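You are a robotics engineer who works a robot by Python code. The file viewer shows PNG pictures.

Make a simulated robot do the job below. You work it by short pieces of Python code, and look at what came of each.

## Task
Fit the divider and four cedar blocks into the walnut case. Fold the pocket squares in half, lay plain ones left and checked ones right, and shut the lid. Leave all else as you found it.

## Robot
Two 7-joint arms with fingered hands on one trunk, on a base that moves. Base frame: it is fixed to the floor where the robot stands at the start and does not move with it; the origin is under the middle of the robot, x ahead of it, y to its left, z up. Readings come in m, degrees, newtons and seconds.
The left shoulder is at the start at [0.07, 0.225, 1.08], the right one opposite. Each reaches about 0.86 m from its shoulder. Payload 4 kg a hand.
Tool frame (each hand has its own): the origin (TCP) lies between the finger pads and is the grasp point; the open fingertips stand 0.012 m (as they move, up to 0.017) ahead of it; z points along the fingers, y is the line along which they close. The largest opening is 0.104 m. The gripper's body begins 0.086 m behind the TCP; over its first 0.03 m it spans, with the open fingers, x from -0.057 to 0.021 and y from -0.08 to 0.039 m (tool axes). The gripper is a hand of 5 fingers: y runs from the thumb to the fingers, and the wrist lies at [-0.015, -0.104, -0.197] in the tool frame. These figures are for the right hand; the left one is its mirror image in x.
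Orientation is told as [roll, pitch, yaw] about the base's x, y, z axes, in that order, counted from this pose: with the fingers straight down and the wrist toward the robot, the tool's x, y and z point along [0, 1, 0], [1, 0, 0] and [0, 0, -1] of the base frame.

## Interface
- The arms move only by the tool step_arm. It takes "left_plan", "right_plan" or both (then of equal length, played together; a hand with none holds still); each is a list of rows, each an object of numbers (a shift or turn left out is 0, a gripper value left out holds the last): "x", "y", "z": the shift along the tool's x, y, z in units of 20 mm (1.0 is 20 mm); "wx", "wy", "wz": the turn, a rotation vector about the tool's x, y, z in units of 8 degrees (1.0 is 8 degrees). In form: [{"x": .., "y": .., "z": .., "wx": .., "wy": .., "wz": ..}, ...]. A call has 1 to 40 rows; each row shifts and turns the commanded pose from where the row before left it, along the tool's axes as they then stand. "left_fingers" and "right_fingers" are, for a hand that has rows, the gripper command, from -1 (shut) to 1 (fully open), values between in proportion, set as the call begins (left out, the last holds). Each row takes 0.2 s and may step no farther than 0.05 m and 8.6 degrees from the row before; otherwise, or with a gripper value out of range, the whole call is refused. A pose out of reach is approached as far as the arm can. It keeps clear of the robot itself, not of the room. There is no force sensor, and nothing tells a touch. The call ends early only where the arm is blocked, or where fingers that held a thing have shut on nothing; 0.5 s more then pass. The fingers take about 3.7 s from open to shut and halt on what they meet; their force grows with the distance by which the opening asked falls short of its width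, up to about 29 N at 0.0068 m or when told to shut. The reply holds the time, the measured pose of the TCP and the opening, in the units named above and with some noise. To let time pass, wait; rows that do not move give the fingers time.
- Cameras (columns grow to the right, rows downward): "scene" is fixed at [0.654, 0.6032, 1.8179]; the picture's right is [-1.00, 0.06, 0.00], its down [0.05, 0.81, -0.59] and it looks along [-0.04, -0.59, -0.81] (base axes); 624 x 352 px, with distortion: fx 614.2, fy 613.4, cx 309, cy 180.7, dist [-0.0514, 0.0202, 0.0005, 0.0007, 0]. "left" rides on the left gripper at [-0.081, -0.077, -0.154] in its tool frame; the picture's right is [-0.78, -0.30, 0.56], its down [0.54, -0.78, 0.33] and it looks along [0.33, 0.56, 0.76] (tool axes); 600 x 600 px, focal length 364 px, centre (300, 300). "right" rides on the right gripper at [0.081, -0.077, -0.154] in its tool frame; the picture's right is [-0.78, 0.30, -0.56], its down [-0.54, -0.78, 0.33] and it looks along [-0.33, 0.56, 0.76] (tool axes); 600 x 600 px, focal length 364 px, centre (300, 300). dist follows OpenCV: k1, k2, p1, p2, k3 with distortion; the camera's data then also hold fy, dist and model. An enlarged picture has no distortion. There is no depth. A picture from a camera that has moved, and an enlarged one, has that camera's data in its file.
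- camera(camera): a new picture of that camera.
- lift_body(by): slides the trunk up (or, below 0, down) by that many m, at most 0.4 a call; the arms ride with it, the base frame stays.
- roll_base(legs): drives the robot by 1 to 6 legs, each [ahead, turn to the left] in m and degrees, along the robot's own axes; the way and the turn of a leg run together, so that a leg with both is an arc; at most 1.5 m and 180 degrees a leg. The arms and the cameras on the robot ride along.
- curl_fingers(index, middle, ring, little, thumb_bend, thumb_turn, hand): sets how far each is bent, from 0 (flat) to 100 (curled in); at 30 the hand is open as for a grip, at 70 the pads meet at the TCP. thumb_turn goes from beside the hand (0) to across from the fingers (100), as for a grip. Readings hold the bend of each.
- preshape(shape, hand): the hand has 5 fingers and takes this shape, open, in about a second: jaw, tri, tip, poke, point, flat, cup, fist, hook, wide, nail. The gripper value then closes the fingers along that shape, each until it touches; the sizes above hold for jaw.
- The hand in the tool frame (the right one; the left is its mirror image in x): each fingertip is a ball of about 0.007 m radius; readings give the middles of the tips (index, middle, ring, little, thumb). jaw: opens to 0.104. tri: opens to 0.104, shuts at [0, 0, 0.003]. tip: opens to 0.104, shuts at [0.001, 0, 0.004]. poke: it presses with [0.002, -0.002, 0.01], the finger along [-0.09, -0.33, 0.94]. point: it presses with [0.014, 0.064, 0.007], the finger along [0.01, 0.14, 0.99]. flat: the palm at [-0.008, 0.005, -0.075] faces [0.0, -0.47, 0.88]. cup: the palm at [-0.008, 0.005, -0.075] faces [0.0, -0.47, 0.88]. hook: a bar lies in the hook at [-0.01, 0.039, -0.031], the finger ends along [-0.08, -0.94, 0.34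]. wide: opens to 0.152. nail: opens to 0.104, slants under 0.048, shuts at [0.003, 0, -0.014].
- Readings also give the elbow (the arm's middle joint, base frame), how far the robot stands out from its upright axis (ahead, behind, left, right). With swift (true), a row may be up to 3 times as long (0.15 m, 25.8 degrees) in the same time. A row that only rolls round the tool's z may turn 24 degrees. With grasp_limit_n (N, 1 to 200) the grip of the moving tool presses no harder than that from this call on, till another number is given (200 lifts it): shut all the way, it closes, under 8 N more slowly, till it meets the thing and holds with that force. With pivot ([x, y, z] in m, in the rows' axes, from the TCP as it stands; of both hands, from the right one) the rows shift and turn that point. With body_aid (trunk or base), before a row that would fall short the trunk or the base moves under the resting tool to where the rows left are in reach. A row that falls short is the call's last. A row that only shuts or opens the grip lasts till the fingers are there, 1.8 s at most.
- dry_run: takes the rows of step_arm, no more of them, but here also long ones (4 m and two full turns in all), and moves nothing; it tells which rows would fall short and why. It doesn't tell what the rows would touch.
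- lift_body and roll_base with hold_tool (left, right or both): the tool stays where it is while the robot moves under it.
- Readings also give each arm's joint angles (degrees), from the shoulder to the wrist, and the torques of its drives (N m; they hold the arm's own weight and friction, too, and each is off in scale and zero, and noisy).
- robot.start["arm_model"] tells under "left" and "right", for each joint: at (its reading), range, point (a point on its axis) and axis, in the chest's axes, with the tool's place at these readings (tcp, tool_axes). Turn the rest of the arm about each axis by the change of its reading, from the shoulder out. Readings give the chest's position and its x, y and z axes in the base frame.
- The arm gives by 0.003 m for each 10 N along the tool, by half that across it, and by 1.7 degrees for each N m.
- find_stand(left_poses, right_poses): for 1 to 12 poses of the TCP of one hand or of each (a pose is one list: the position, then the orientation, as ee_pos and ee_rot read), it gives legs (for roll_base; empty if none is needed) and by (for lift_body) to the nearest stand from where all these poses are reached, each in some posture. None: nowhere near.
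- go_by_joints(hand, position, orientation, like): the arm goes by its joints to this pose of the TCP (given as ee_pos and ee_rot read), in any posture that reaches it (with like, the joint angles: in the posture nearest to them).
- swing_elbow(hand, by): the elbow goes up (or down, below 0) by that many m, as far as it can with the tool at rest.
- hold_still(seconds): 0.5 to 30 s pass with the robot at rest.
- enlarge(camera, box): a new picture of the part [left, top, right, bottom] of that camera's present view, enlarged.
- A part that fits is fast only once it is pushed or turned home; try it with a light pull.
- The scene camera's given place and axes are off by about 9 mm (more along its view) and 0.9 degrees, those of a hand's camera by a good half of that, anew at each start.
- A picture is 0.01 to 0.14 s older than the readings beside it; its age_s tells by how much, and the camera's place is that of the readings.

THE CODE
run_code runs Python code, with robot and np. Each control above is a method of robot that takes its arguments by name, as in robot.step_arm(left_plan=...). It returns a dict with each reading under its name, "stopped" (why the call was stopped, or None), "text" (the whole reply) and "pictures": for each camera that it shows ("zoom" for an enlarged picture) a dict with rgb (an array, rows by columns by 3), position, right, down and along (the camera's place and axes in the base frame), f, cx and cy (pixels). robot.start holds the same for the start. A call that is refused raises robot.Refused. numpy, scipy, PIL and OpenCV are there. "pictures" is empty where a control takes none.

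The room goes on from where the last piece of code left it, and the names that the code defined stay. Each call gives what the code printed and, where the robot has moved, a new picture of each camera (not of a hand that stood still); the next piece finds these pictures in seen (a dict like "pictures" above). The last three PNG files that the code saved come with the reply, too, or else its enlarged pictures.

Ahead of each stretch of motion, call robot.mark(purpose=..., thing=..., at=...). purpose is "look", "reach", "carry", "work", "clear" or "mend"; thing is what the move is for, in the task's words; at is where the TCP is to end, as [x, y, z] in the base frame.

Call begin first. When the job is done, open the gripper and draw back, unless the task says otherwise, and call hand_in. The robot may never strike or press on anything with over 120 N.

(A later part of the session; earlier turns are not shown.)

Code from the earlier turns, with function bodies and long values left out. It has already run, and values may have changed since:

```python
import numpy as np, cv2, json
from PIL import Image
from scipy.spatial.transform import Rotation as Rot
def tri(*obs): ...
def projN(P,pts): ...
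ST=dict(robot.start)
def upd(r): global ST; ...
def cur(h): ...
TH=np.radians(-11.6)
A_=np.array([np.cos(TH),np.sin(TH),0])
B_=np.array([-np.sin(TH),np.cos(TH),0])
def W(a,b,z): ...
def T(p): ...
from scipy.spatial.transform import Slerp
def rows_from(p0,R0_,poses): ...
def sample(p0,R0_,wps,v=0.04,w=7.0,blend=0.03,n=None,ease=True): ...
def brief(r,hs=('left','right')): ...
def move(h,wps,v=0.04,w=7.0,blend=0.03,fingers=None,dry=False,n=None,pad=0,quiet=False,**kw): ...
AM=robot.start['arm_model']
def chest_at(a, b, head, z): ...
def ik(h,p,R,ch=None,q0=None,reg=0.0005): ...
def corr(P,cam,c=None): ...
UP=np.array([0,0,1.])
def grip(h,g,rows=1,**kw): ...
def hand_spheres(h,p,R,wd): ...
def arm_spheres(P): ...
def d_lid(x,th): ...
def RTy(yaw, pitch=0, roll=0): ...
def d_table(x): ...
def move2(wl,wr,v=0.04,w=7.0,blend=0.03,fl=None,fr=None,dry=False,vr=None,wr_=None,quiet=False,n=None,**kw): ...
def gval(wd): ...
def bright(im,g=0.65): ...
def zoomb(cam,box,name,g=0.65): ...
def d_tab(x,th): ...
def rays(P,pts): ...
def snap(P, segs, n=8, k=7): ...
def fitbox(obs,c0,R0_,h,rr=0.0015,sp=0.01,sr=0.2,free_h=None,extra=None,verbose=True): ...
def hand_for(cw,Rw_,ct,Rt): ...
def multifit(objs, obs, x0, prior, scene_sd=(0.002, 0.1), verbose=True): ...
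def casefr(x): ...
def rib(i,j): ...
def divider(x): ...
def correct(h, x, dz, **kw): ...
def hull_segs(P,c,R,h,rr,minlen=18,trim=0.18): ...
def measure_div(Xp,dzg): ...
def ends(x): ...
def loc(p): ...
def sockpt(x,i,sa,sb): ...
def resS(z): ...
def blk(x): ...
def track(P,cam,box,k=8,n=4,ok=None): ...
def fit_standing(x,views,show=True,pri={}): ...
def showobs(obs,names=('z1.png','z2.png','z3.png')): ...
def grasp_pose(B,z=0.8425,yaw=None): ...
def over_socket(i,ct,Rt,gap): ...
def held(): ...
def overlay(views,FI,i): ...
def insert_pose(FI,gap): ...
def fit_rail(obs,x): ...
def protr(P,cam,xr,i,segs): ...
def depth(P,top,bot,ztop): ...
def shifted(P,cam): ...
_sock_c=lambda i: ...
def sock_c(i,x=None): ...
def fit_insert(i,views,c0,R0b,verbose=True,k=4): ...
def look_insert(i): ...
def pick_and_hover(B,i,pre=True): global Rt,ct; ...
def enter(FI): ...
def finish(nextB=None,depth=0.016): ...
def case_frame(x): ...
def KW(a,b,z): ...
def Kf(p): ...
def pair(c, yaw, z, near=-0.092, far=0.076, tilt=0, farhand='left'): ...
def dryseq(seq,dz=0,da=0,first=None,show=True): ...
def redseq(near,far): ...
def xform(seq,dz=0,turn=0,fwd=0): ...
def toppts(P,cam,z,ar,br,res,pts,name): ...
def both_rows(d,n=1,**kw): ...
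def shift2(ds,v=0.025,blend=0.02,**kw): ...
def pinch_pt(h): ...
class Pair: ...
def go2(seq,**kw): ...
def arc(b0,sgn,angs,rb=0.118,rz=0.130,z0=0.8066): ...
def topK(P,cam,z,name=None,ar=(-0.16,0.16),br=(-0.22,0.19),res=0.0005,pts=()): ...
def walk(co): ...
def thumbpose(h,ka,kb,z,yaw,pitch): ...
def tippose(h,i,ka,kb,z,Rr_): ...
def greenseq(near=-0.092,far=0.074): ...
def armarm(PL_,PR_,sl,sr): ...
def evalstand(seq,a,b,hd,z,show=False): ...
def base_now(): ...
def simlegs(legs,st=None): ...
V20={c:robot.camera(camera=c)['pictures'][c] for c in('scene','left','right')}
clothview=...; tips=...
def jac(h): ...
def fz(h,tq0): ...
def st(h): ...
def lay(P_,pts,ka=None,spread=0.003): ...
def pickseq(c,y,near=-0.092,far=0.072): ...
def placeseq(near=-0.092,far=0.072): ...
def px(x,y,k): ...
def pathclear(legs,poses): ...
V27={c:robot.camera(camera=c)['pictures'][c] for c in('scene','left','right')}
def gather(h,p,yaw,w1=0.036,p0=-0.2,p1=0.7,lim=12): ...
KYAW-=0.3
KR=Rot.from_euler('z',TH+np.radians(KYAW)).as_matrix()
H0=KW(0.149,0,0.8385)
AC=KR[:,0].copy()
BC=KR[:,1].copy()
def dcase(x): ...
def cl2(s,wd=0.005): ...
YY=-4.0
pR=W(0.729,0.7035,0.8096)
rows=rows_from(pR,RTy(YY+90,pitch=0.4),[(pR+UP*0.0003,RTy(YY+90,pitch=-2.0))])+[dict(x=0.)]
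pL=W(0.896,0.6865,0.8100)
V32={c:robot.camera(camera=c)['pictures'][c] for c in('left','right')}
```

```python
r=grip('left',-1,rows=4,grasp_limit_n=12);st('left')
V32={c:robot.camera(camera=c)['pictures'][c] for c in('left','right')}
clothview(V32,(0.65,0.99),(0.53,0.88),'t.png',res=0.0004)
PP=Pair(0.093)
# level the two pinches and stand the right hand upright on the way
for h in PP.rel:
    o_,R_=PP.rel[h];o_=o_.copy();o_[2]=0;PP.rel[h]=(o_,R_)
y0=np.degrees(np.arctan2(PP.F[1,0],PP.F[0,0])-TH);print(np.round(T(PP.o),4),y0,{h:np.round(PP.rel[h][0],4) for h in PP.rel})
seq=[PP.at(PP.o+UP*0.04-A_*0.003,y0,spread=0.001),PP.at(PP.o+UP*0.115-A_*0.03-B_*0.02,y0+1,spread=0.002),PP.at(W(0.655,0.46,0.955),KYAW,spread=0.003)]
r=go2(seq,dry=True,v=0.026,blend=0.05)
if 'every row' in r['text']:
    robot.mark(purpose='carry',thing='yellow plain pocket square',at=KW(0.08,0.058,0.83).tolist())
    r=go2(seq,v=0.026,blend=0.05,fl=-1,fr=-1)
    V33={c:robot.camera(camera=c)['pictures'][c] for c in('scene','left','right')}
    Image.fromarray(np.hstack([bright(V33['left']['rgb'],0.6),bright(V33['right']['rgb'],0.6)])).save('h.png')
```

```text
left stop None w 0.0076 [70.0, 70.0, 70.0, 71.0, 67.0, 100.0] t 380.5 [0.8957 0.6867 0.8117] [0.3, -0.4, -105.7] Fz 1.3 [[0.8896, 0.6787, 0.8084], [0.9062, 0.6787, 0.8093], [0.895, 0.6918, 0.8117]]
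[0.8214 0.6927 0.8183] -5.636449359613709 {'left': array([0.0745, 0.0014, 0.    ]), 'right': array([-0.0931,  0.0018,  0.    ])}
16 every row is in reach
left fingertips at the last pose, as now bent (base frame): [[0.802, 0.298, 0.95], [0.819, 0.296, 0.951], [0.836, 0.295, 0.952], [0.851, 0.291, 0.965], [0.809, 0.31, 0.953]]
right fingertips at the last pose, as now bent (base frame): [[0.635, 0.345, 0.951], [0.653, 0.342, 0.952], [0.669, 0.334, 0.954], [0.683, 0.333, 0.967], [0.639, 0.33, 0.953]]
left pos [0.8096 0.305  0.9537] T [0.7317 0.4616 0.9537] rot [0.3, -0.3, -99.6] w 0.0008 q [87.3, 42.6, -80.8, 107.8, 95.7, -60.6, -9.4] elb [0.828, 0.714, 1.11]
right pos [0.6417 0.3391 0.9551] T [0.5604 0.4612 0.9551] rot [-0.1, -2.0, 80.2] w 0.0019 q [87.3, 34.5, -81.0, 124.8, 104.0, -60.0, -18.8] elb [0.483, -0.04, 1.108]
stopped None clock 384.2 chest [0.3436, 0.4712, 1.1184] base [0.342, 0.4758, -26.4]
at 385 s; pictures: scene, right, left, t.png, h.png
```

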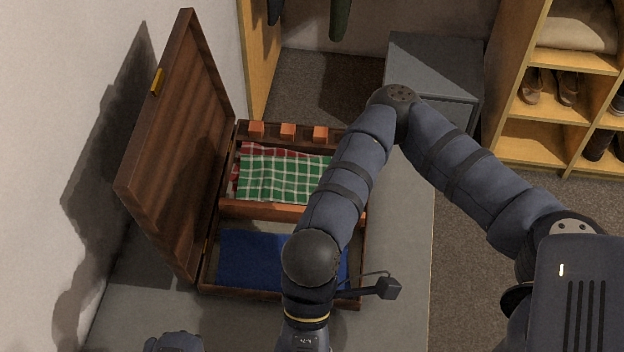

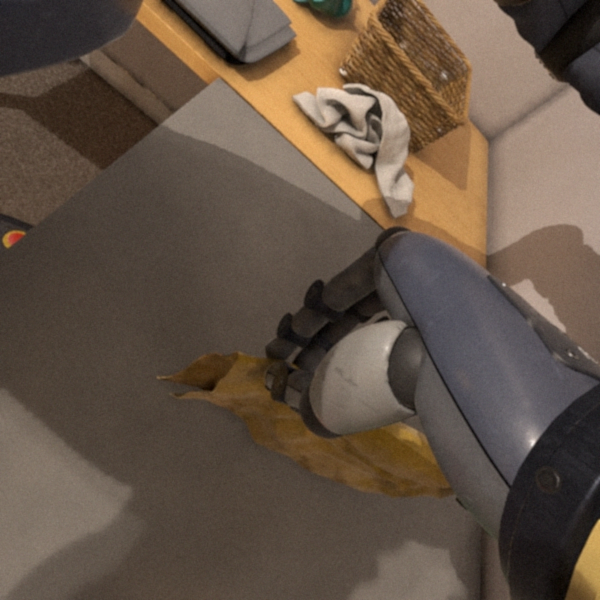

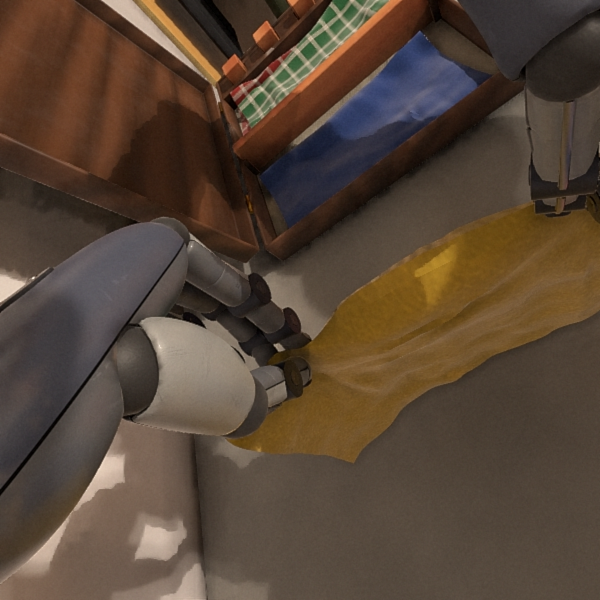

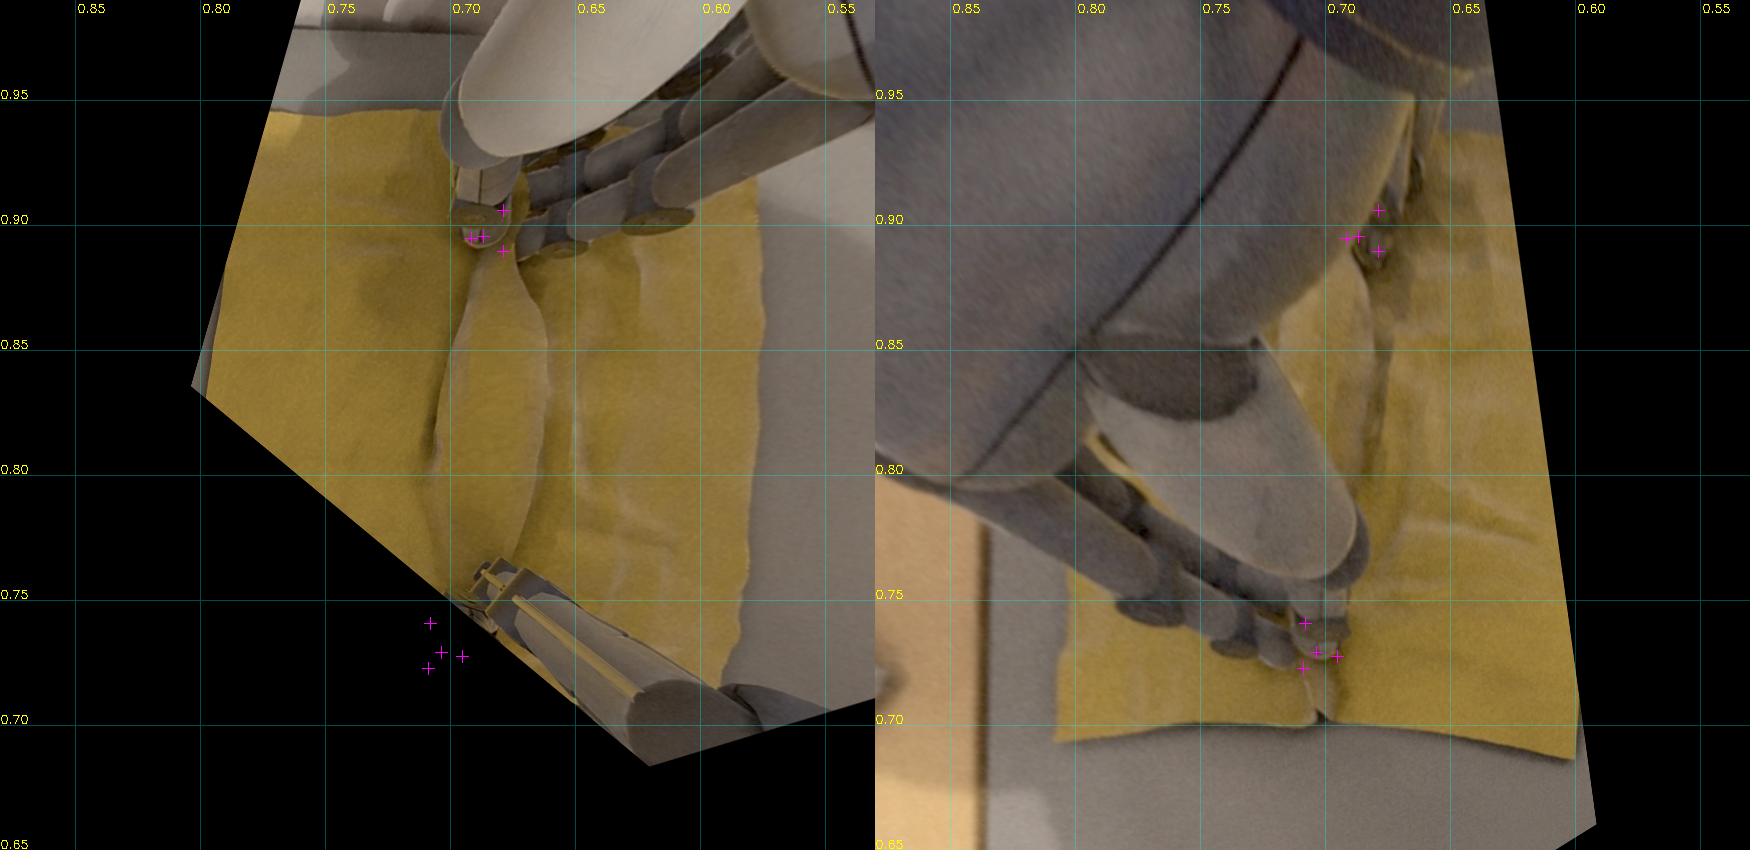

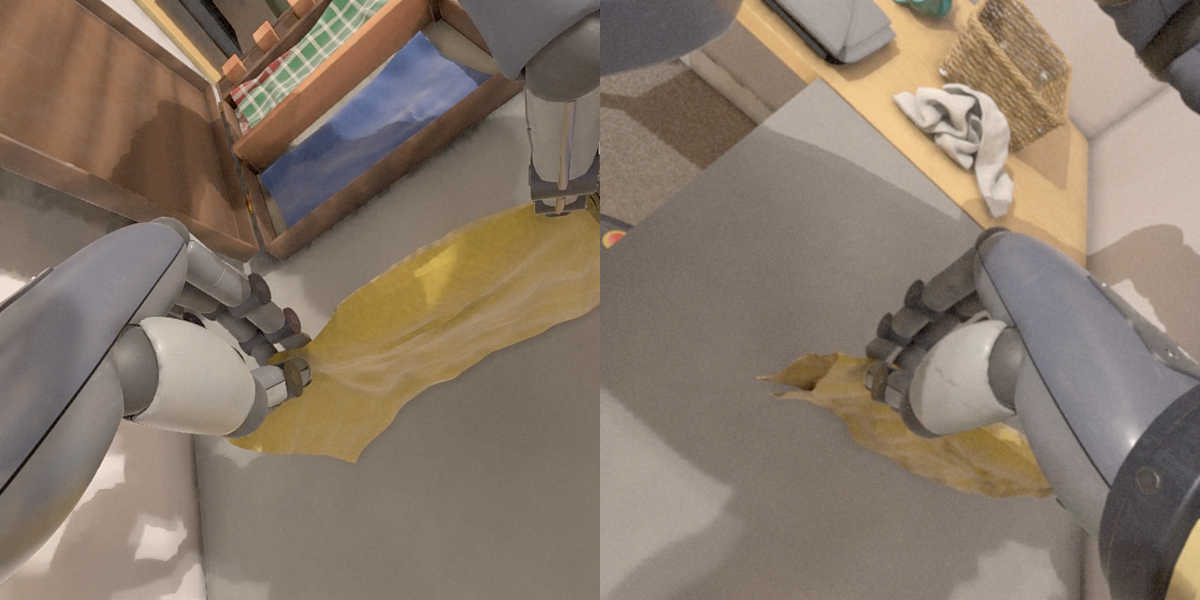

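```python
seq=lay(PP,[(0.26,0.945,0),(0.19,0.90,6),(0.136,0.869,7),(0.088,0.843,3),(0.060,0.832,-4)],ka=0.005)
for s in seq[-2:]+lay(PP,[(0.05,0.831,-10),(0.046,0.831,-14)],ka=0.005): print(cl2(s),cl2(s,0.018))
r=go2(seq,dry=True,v=0.022,blend=0.03)
if 'every row' in r['text']:
    r=go2(seq,v=0.022,blend=0.03)
    V34={c:robot.camera(camera=c)['pictures'][c] for c in('scene','left','right')}
    Image.fromarray(np.hstack([bright(V34['left']['rgb'],0.6),bright(V34['right']['rgb'],0.6)])).save('h.png')
    Image.fromarray(np.hstack([topK(V34[c],c,0.813,br=(-0.05,0.22),ar=(-0.18,0.18)) for c in('left','right','scene')])).save('k.png')
```

```text
[(np.float64(0.02), np.float64(0.022)), (np.float64(0.037), np.float64(0.19))] [(np.float64(0.019), np.float64(0.022)), (np.float64(0.038), np.float64(0.19))]
[(np.float64(0.009), np.float64(0.019)), (np.float64(0.019), np.float64(0.189))] [(np.float64(0.009), np.float64(0.019)), (np.float64(0.015), np.float64(0.189))]
[(np.float64(0.006), np.float64(0.019)), (np.float64(0.011), np.float64(0.189))] [(np.float64(0.002), np.float64(0.019)), (np.float64(0.008), np.float64(0.189))]
[(np.float64(0.002), np.float64(0.019)), (np.float64(0.009), np.float64(0.189))] [(np.float64(-0.001), np.float64(0.019)), (np.float64(0.006), np.float64(0.189))]
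17 every row is in reach
left fingertips at the last pose, as now bent (base frame): [[0.735, -0.009, 0.827], [0.752, -0.009, 0.829], [0.77, -0.008, 0.831], [0.784, -0.011, 0.844], [0.743, 0.003, 0.83]]
right fingertips at the last pose, as now bent (base frame): [[0.571, 0.037, 0.826], [0.588, 0.035, 0.827], [0.604, 0.026, 0.83], [0.618, 0.027, 0.843], [0.574, 0.022, 0.829]]
left pos [ 0.7432 -0.0027  0.8315] T [0.7286 0.1468 0.8315] rot [0.4, -4.4, -99.6] w 0.0008 q [75.9, -13.0, -85.4, 47.3, 86.0, -46.2, -17.9] elb [0.74, 0.42, 1.045]
right pos [0.5763 0.0311 0.8306] T [0.5583 0.1463 0.8306] rot [-0.7, 1.8, 80.4] w 0.0019 q [66.8, 72.6, -78.4, 106.3, 115.4, -73.1, -81.2] elb [0.266, -0.087, 1.079]
stopped None clock 389.1 chest [0.3429, 0.4707, 1.1213] base [0.342, 0.4758, -26.5]
at 389 s; pictures: scene, right, left, h.png, k.png
```

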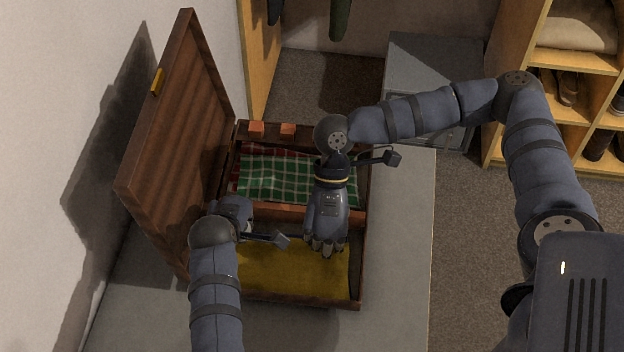

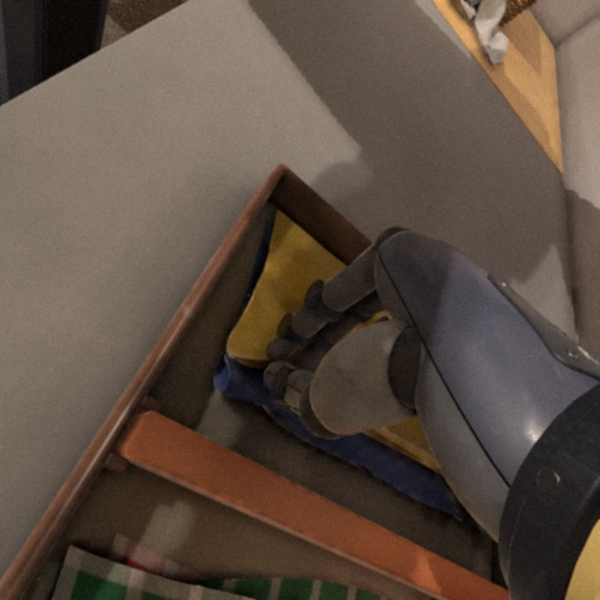

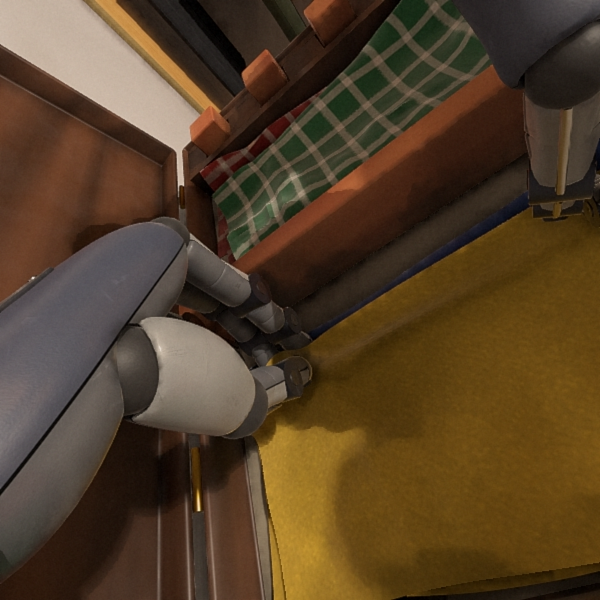

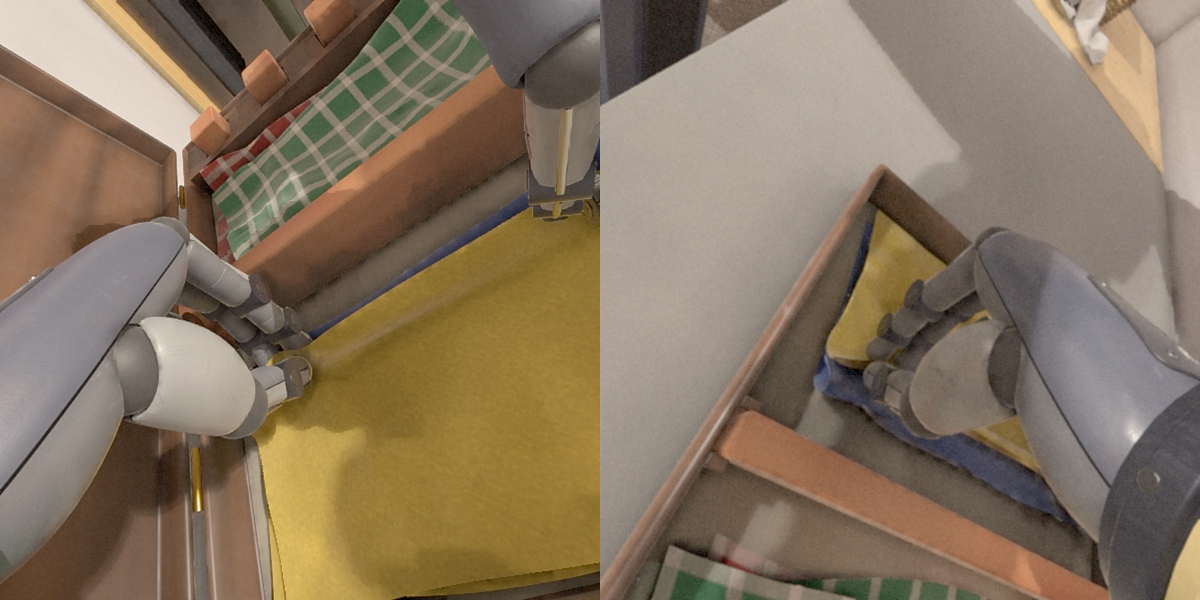

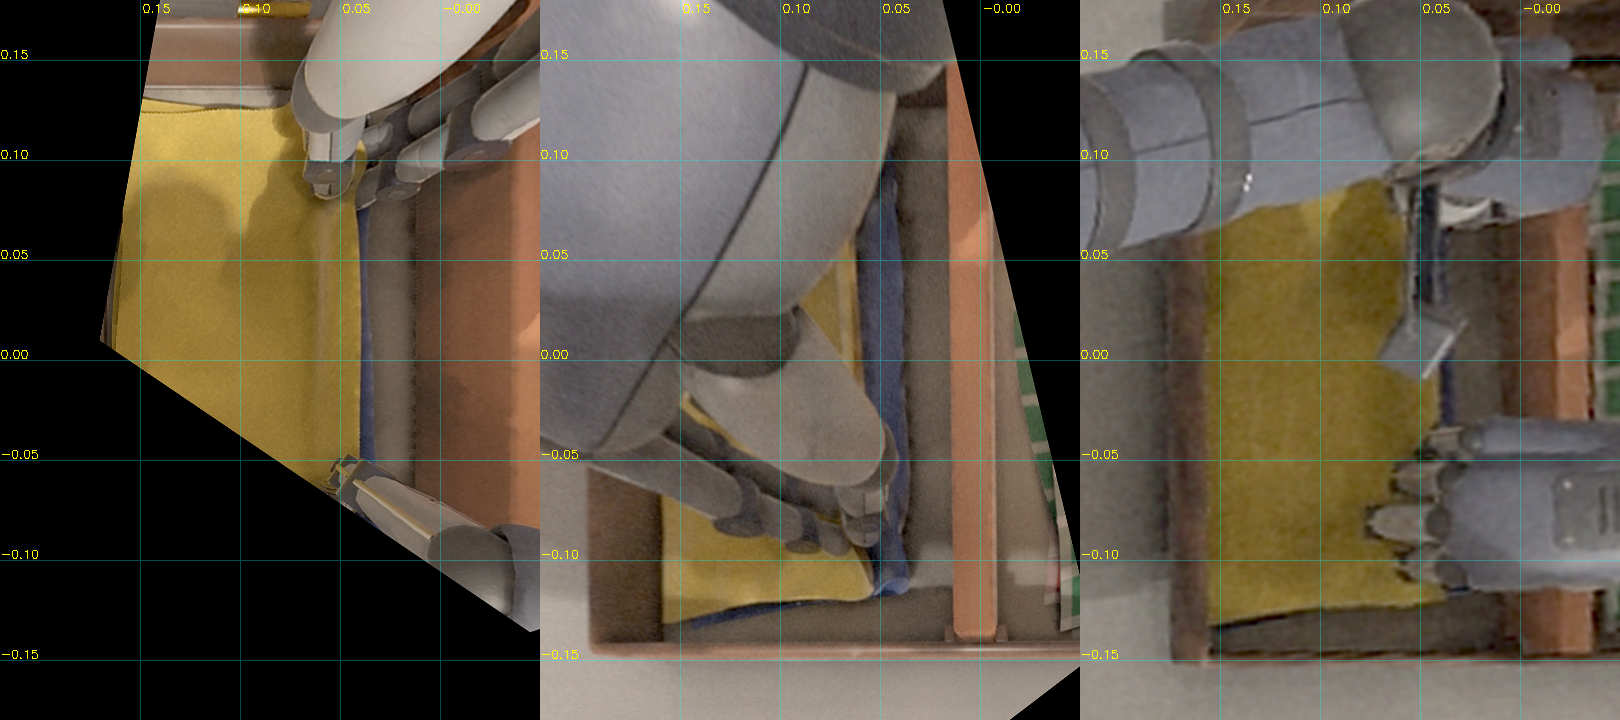

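```python
seq=lay(PP,[(0.056,0.830,-5)],ka=0.004)
print(cl2(seq[0]),cl2(seq[0],0.018))
r=go2(seq,n=2,quiet=True)
robot.mark(purpose='clear',thing='yellow plain pocket square',at=KW(0.07,0.12,0.93).tolist())
r=upd(robot.step_arm(left_plan=[dict(x=0.)]*4,right_plan=[dict(x=0.)]*4,left_fingers=gval(0.018),right_fingers=gval(0.018),grasp_limit_n=15))
print(ST['left_gripper_width'],ST['right_gripper_width'])
seq=lay(PP,[(0.058,0.868,-5),(0.13,0.935,0)],ka=-0.002)
r=go2(seq,v=0.025,blend=0.02)
V35={c:robot.camera(camera=c)['pictures'][c] for c in('scene','left','right')}
Image.fromarray(np.hstack([topK(V35[c],c,0.813,br=(-0.22,0.22),ar=(-0.18,0.18)) for c in('left','right')])).save('k.png')
Zt1=zoomb('scene',[120,55,190,115],'z1.png',0.7)
Image.fromarray(np.hstack([cv2.resize(bright(V20['left']['rgb'],0.6)[60:210,0:150],None,fx=4,fy=4,interpolation=cv2.INTER_CUBIC)])).save('z2.png')
```

```text
[(np.float64(0.006), np.float64(0.02)), (np.float64(0.015), np.float64(0.19))] [(np.float64(0.006), np.float64(0.02)), (np.float64(0.011), np.float64(0.19))]
0.0172 0.0187
left pos [0.7491 0.0689 0.9354] T [0.7199 0.2181 0.9354] rot [0.6, -0.7, -99.6] w 0.0172 q [87.5, 1.1, -84.6, 71.4, 87.6, -56.6, -3.6] elb [0.795, 0.482, 1.11]
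right pos [0.5819 0.1019 0.935 ] T [0.5495 0.2168 0.935 ] rot [-0.3, -2.0, 80.6] w 0.0187 q [76.7, 71.2, -73.2, 117.2, 122.6, -77.0, -64.2] elb [0.279, -0.09, 1.099]
stopped None clock 393.4 chest [0.3431, 0.4706, 1.1224] base [0.342, 0.4758, -26.5]
at 393 s; pictures: scene, right, left, k.png, z1.png, z2.png
```

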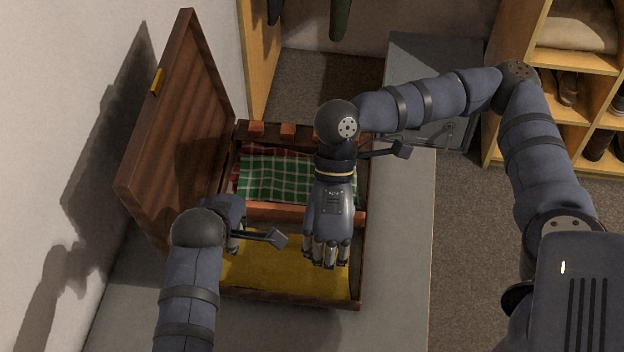

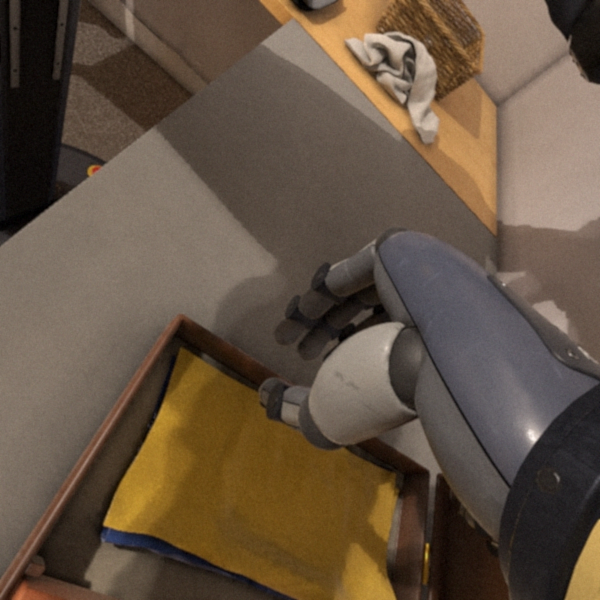

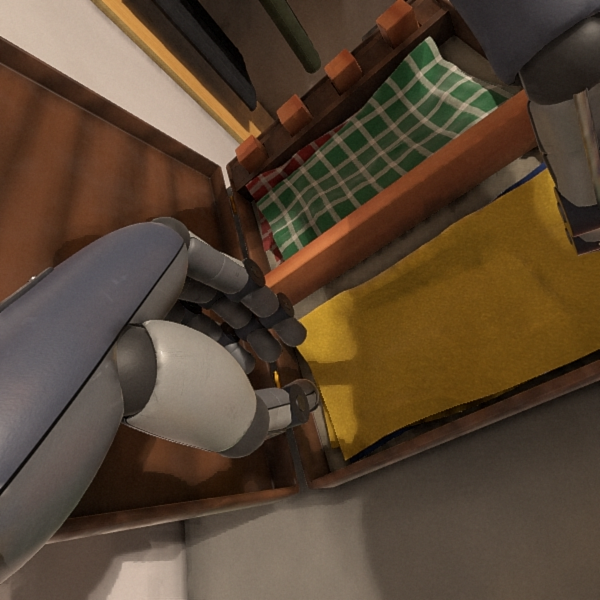

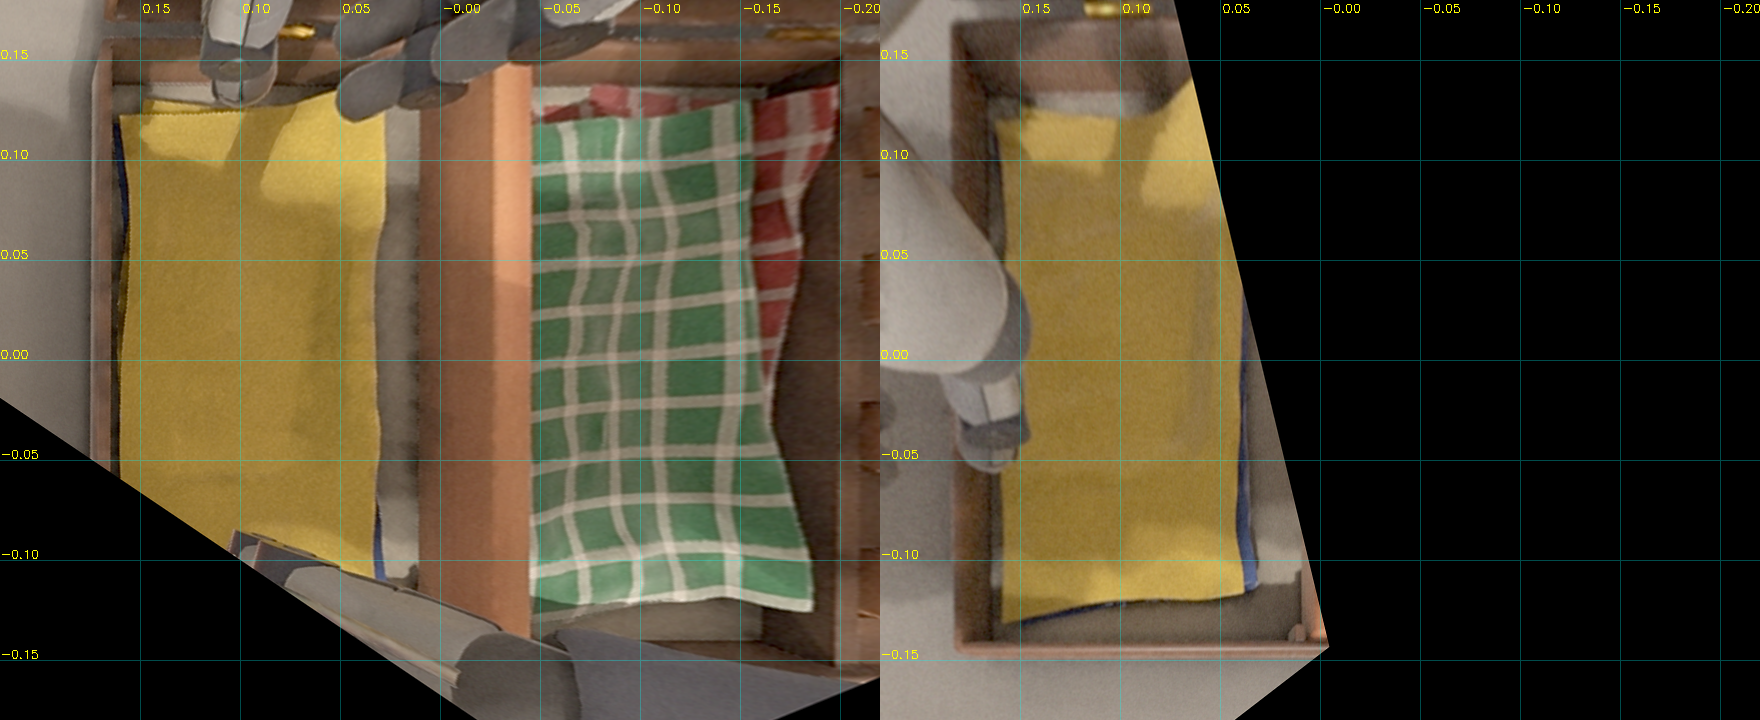

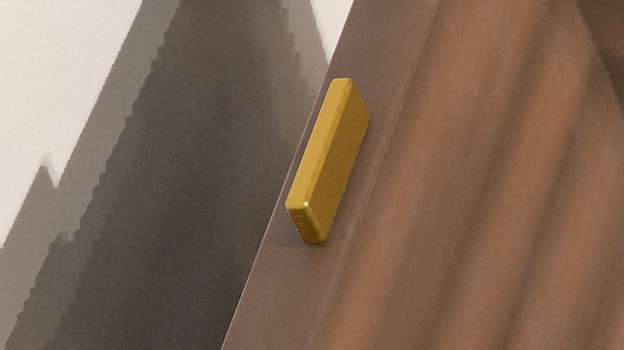

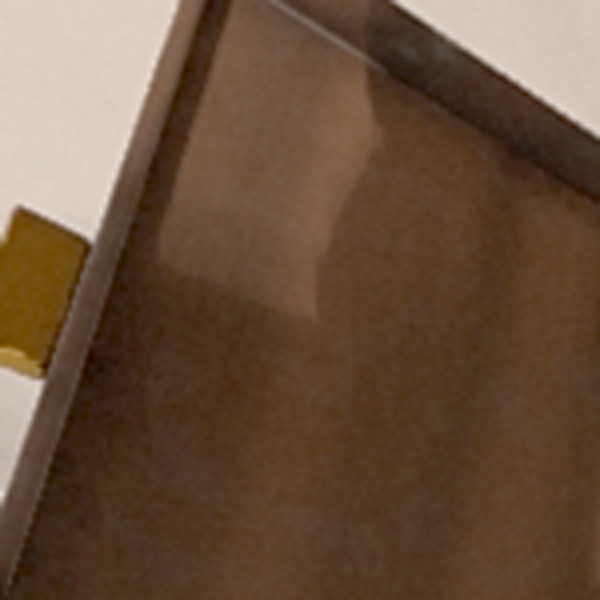

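```python
print(type(Zt1),Zt1.keys() if isinstance(Zt1,dict) else '')
ZS=corr(Zt1,'scene');L20=corr(V20['left'],'left')
KO20=KW(-0.004,-0.002,0);KR20=Rot.from_euler('z',TH+np.radians(KYAW+0.3)).as_matrix();H20=KO20+KR20@np.array([0.149,0,0.8385])
def lidc(p,th=100,H=None,KRr=None):
    H=H0 if H is None else H;KRr=KR if KRr is None else KRr
    t=np.radians(th);A1=KRr[:,0];e=-A1*np.cos(t)+UP*np.sin(t);n=A1*np.sin(t)+UP*np.cos(t);d=p-H
    return np.round([d@e,d@KRr[:,1],d@n],4)
def p20(x,y): return x/4,60+y/4
for nm,o in (('tab tip right inner',[(ZS,353,82),(L20,*p20(18,207))]),('tab root right inner',[(ZS,369,119),(L20,*p20(93,243))]),('tab root left inner',[(ZS,326,241),(L20,*p20(42,376))])):
    p,e=tri(*o);print(nm,lidc(p,100,H20,KR20),np.round(e,4))
S35=corr(V35['scene'],'scene')
for nm,o in (('lid corner right inner',[(corr(V27['scene'],'scene'),192,8),(L20,58,34)]),):
    p,e=tri(*o);print(nm,lidc(p,100,H20,KR20),np.round(e,4))
def draw_lid(P_,name,H=None,KRr=None,th=100,tab=(0.297,0.317,-0.052,0.008,0.009,0.015),scale=1):
    H=H0 if H is None else H;KRr=KR if KRr is None else KRr
    t=np.radians(th);A1=KRr[:,0];e=-A1*np.cos(t)+UP*np.sin(t);n=A1*np.sin(t)+UP*np.cos(t)
    im=np.ascontiguousarray(bright(P_['rgb'],0.7))
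    for bx,col in (((0,0.297,-0.22,0.175,0,0.024),(0,255,0)),(tab,(255,0,255))):
        cs=[(i,j,k) for i in(0,1) for j in(0,1) for k in(0,1)]
        for c1 in cs:
            for c2 in cs:
                if c1<c2 and sum(x!=y for x,y in zip(c1,c2))==1:
                    q=[H+e*bx[c[0]]+KRr[:,1]*bx[2+c[1]]+n*bx[4+c[2]] for c in(c1,c2)]
                    pts=np.array([q[0]+(q[1]-q[0])*s for s in np.linspace(0,1,30)]);ok=(pts-P_['position'])@P_['along']>0.03
                    u,v=projN(P_,pts[ok])
                    if len(u)>1: cv2.polylines(im,[np.c_[u,v].round().astype(np.int32)],False,col,1)
    if name: Image.fromarray(im).save(name)
    return im
draw_lid(ZS,'z1.png',H20,KR20);draw_lid(L20,'z2.png',H20,KR20);draw_lid(corr(V33['left'],'left'),'z3.png')
```

```text
<class 'dict'> dict_keys(['position', 'right', 'down', 'along', 'f', 'cx', 'cy', 'age_s', 'rgb'])
tab tip right inner [ 0.3102 -0.0404  0.0022] [0.0008 0.0008]
tab root right inner [ 0.2956 -0.0415  0.0031] [0.0005 0.0005]
tab root left inner [0.2966 0.0076 0.0025] [0.002 0.002]
lid corner right inner [ 0.2918 -0.2174  0.0014] [0.0006 0.0006]
at 393 s; pictures: z1.png, z2.png, z3.png
```

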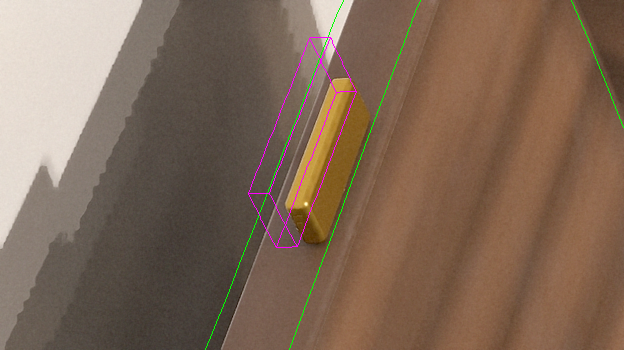

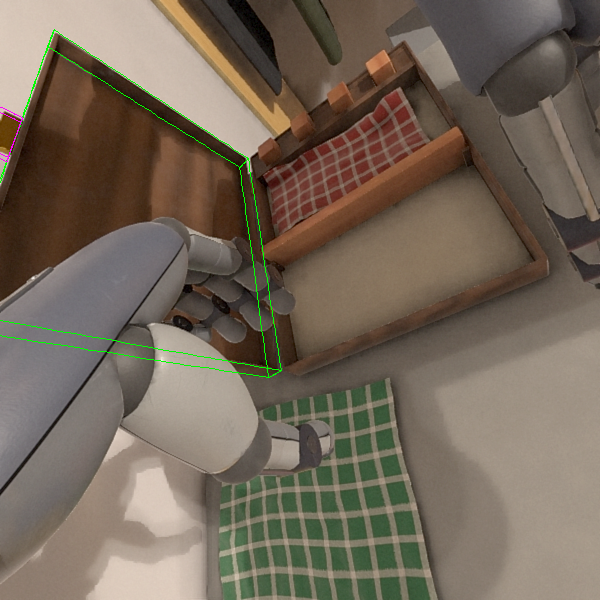

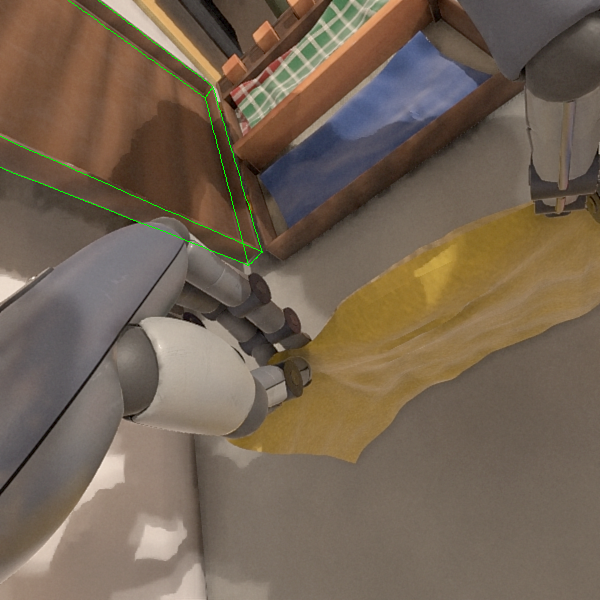

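```python
WD=0.036;TB=-0.024
def lidframe(th):
    t=np.radians(th);return -AC*np.cos(t)+UP*np.sin(t),AC*np.sin(t)+UP*np.cos(t)
def rimpose(th,et=0.281,nt=-0.011,phi=None,lam=None,wd=WD,back=0.0):
    e,n=lidframe(th)
    phi=np.interp(th,[10,60,100],[28,12,-8]) if phi is None else phi
    lam=np.interp(th,[10,100],[LAM[1],LAM[0]]) if lam is None else lam
    e2=e*np.cos(np.radians(lam))+BC*np.sin(np.radians(lam))
    z=-(e2*np.cos(np.radians(phi))+n*np.sin(np.radians(phi)));y=n*np.cos(np.radians(phi))-e2*np.sin(np.radians(phi));x=np.cross(y,z)
    R=np.array([x,y,z]).T
    return H0+e*et+n*nt+BC*TB-R@np.array([0,-(wd/2+0.007),0.0035])-z*back,R
def evalarc(z,show=False):
    a,b,hd=base_now();ch=chest_at(a,b,hd,z);q=np.array([100,50,-60,60,60,-60,30.]);out=[]
    for th,bk in [(100,0.06)]+[(t,0) for t in(100,90,75,60,45,30,15,5,0)]:
        p,R=rimpose(th,back=bk);q,e,P_=ik('right',p,R,ch,q);rg=np.array(AM['right']['range'])
        out.append((e,np.minimum(q-rg[:,0],rg[:,1]-q).min(),min(d_lid(c,max(th,1))-r for c,r in arm_spheres(P_)),min(d_table(c)-r for c,r in arm_spheres(P_)+hand_spheres('right',p,R,WD))))
        if show: print(th,np.round(q),round(e,3),np.round(T(P_[3]),2),np.round(T(P_[5]),2))
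    o=np.array(out);return np.round([o[:,0].max(),o[:,1].min(),o[:,2].min(),o[:,3].min()],3)
for LAM in((0,0),(15,5),(25,10),(30,20)):
    for z in(1.12,1.2,1.28): print(LAM,z,evalarc(z))
LAM=(20,10);evalarc(1.2,True)
```

```text
(0, 0) 1.12 [0.    2.    0.157 0.017]
(0, 0) 1.2 [0.    2.    0.157 0.017]
(0, 0) 1.28 [0.    2.    0.157 0.017]
(15, 5) 1.12 [0.041 2.    0.158 0.018]
(15, 5) 1.2 [0.    2.    0.157 0.018]
(15, 5) 1.28 [0.    9.012 0.157 0.018]
(25, 10) 1.12 [0.048 2.    0.154 0.018]
(25, 10) 1.2 [0.    2.    0.155 0.018]
(25, 10) 1.28 [ 0.    10.183  0.155  0.018]
(30, 20) 1.12 [0.028 2.    0.138 0.017]
(30, 20) 1.2 [0.001 2.    0.147 0.017]
(30, 20) 1.28 [0.    7.667 0.147 0.017]
100 [ 99.  32. -74.  63.  64. -81.   3.] 0.0 [0.48 0.07 1.25] [0.76 0.13 1.37]
100 [ 94.  36. -75.  67.  63. -76.   4.] 0.0 [0.47 0.05 1.22] [0.76 0.11 1.31]
90 [ 92.  48. -73.  86.  60. -76.  15.] 0.0 [0.42 0.01 1.21] [0.7  0.11 1.31]
75 [ 87.  64. -71. 108.  57. -71.  27.] 0.0 [ 0.33 -0.02  1.2 ] [0.6  0.11 1.29]
60 [ 80.  81. -71. 125.  50. -60.  39.] 0.0 [ 0.23 -0.03  1.19] [0.51 0.1  1.24]
45 [ 70.  98. -80. 137.  22. -40.  63.] 0.0 [ 0.14 -0.01  1.21] [0.43 0.1  1.17]
30 [  78.  106. -111.  138.  -35.  -32.  106.] 0.0 [0.09 0.01 1.21] [0.36 0.09 1.08]
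15 [  82.  101. -138.  127.  -79.  -50.  142.] 0.0 [ 0.12 -0.    1.19] [0.32 0.08 0.97]
5 [  71.   83. -145.  115.  -84.  -79.  151.] 0.0 [ 0.21 -0.03  1.17] [0.3  0.08 0.89]
0 [  64.   74. -145.  107.  -82.  -93.  155.] 0.0 [ 0.25 -0.03  1.14] [0.3  0.08 0.85]
at 393 s; pictures: none, as the robot has not moved
```

```python
LAM=(20,8)
robot.mark(purpose='reach',thing='lid of the walnut case',at=rimpose(100,nt=-0.014)[0].tolist())
r=upd(robot.lift_body(by=0.16));brief(r)
pre=rimpose(100,nt=-0.014,back=0.055)
pl_,Rl_=cur('left');pr_,Rr_=cur('right')
midR=(W(0.66,0.13,1.20),Slerp([0,1],Rot.from_matrix([Rr_,pre[1]]))(0.65).as_matrix())
wl=[(W(0.68,0.42,1.10),Rl_),(W(0.58,0.62,1.10),RTy(-55))]
r=move2(wl,[midR,pre],dry=True,v=0.04,blend=0.07)
ps=sample(pr_,Rr_,[midR,pre],0.04,7.0,0.07)
print([round(min(min(d_lid(c,100),d_tab(c,100))-r_ for c,r_ in hand_spheres('right',p,R,WD)),3) for p,R in ps])
```

```text
left pos [0.7502 0.0679 1.094 ] T [0.7212 0.2174 1.094 ] rot [0.5, -0.6, -99.6] w 0.0172 q [87.6, 0.9, -84.8, 71.1, 87.9, -56.6, -3.9] elb [0.795, 0.481, 1.27]
right pos [0.5829 0.1011 1.0943] T [0.5507 0.2162 1.0943] rot [-0.3, -2.1, 80.6] w 0.0187 q [77.6, 71.2, -74.3, 117.0, 122.9, -76.8, -64.4] elb [0.279, -0.09, 1.26]
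stopped None clock 395.8 chest [0.3436, 0.4702, 1.2813] base [0.342, 0.4758, -26.5]
15 left hand would fall short: row 12, 13, 14, 15 (row 12: joint 4 at its end (1 is at the shoulder); short by 0.008 m and 1.0 degrees; the last pose is in reach with the trunk moved by -0.15 m; with body_aid the robot looks for a place from which the rows are in reach)
left fingertips at the last pose, as now bent (base frame): [[0.694, 0.475, 1.097], [0.71, 0.482, 1.097], [0.726, 0.489, 1.1], [0.741, 0.492, 1.113], [0.687, 0.508, 1.098]]
right fingertips at the last pose, as now bent (base frame): [[0.873, -0.088, 1.167], [0.871, -0.104, 1.172], [0.87, -0.119, 1.181], [0.87, -0.127, 1.198], [0.839, -0.088, 1.171]]
[np.float64(0.235), np.float64(0.223), np.float64(0.21), np.float64(0.197), np.float64(0.186), np.float64(0.177), np.float64(0.169), np.float64(0.161), np.float64(0.144), np.float64(0.122), np.float64(0.089), np.float64(0.057), np.float64(0.029), np.float64(0.014), np.float64(0.016)]
at 396 s; pictures: scene, right, left
```

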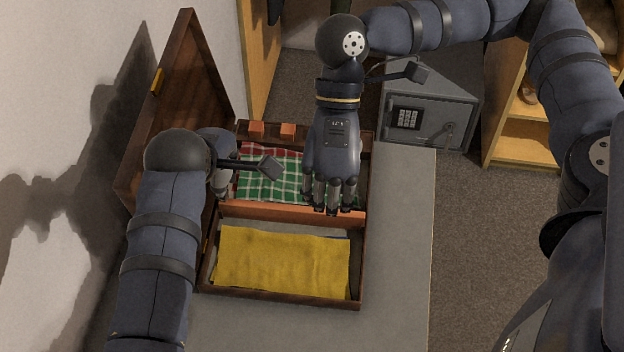

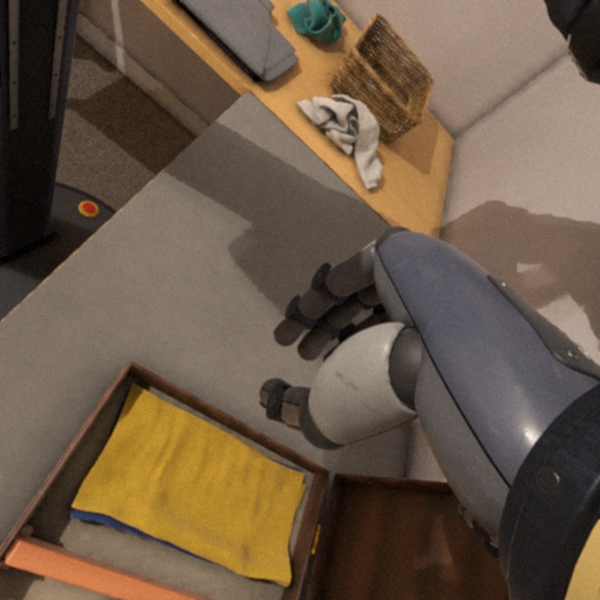

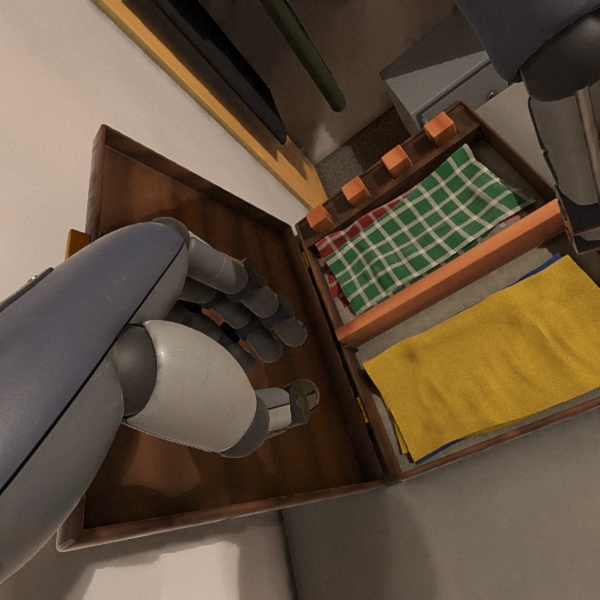

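```python
V36={c:robot.camera(camera=c)['pictures'][c] for c in('scene','left','right')}
im=draw_lid(corr(V36['left'],'left'),None,tab=(0.2955,0.3105,-0.043,0.007,0.004,0.010));Image.fromarray(cv2.resize(im,None,fx=1.8,fy=1.8,interpolation=cv2.INTER_CUBIC)).save('z3.png')
zoomb('left',[290,90,570,370],'z1.png',0.65)
wl=[(W(0.68,0.46,1.10),Rl_)]
r=move2(wl,[midR,pre],dry=True,v=0.04,blend=0.07)
```

```text
15 every row is in reach
left fingertips at the last pose, as now bent (base frame): [[0.75, 0.3, 1.097], [0.767, 0.297, 1.097], [0.783, 0.294, 1.1], [0.798, 0.289, 1.113], [0.761, 0.332, 1.097]]
right fingertips at the last pose, as now bent (base frame): [[0.873, -0.088, 1.167], [0.871, -0.104, 1.172], [0.87, -0.119, 1.181], [0.87, -0.127, 1.198], [0.839, -0.088, 1.171]]
at 396 s; pictures: scene, z3.png, z1.png
```

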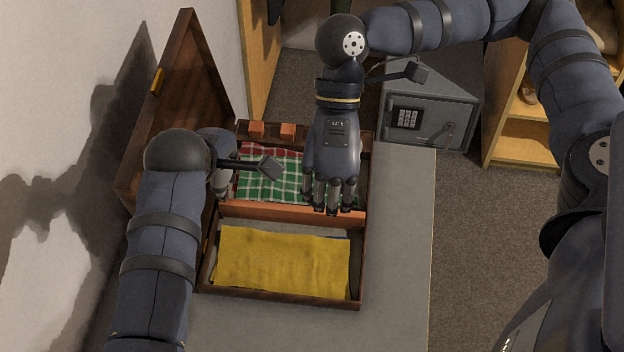

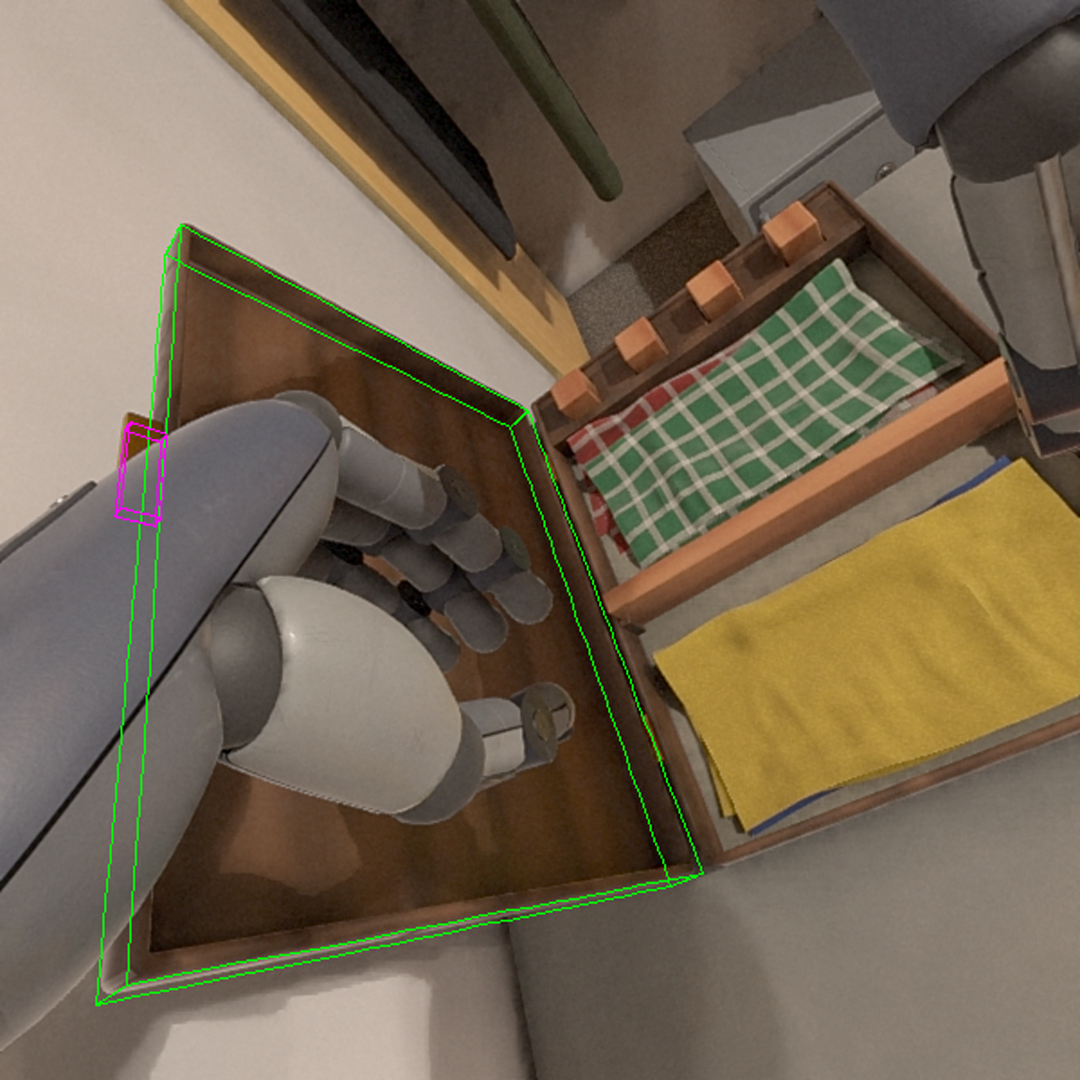

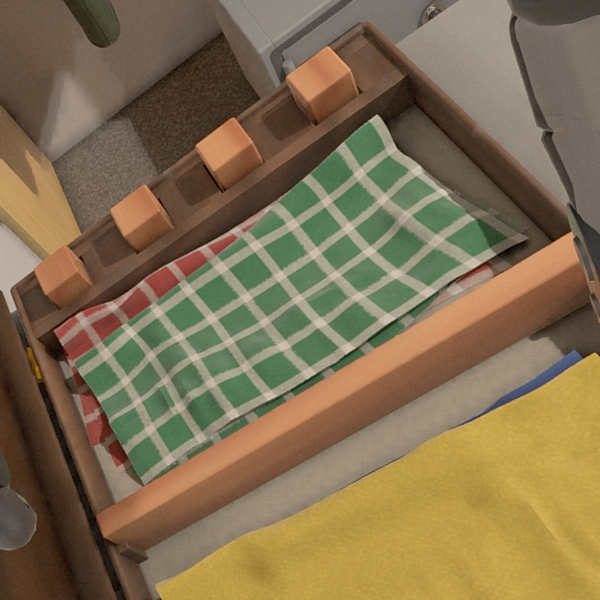

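```python
r=move2(wl,[midR,pre],v=0.04,blend=0.07,fr=gval(0.038))
V37={c:robot.camera(camera=c)['pictures'][c] for c in('scene','left','right')}
TABX=(0.2955,0.3105,-0.045,0.005,0.004,0.010)
ims=[cv2.resize(draw_lid(corr(V37[c],c),None,tab=TABX),None,fx=1.5,fy=1.5,interpolation=cv2.INTER_CUBIC) for c in('left','right')]
Image.fromarray(np.hstack(ims)).save('h.png')
print([lidc(t).tolist() for t in tips('right')])
arc1=[rimpose(100,nt=-0.014)]+[rimpose(t,nt=np.interp(t,[90,100],[-0.011,-0.014])) for t in np.arange(96,7,-4)]
pr_,Rr_=cur('right')
print(robot.dry_run(right_plan=rows_from(pr_,Rr_,arc1+[rimpose(4,et=0.304,nt=-0.005),rimpose(0,et=0.306,nt=-0.008)]))['text'])
```

```text
left pos [0.7582 0.3148 1.1004] T [0.6794 0.4608 1.1004] rot [0.4, -0.7, -99.6] w 0.0172 q [87.2, 44.7, -83.9, 118.8, 89.2, -56.9, 1.0] elb [0.826, 0.726, 1.272]
right pos [ 0.8571 -0.0892  1.1731] T [0.8575 0.085  1.1731] rot [-19.8, 2.5, -8.4] w 0.038 q [94.1, 37.6, -81.1, 72.7, 63.2, -72.9, 11.5] elb [0.467, -0.049, 1.305]
stopped None clock 399.2 chest [0.3432, 0.4707, 1.2818] base [0.342, 0.4758, -26.5]
[[0.3377, 0.0035, 0.0279], [0.3434, -0.0129, 0.0281], [0.3523, -0.0281, 0.0287], [0.3692, -0.036, 0.0281], [0.3339, -0.0042, -0.0247]]
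every row is in reach
right fingertips at the last pose, as now bent (base frame): [[0.519, -0.041, 0.874], [0.513, -0.057, 0.874], [0.506, -0.073, 0.876], [0.491, -0.082, 0.883], [0.493, -0.039, 0.827]]
at 399 s; pictures: scene, right, left, h.png
```

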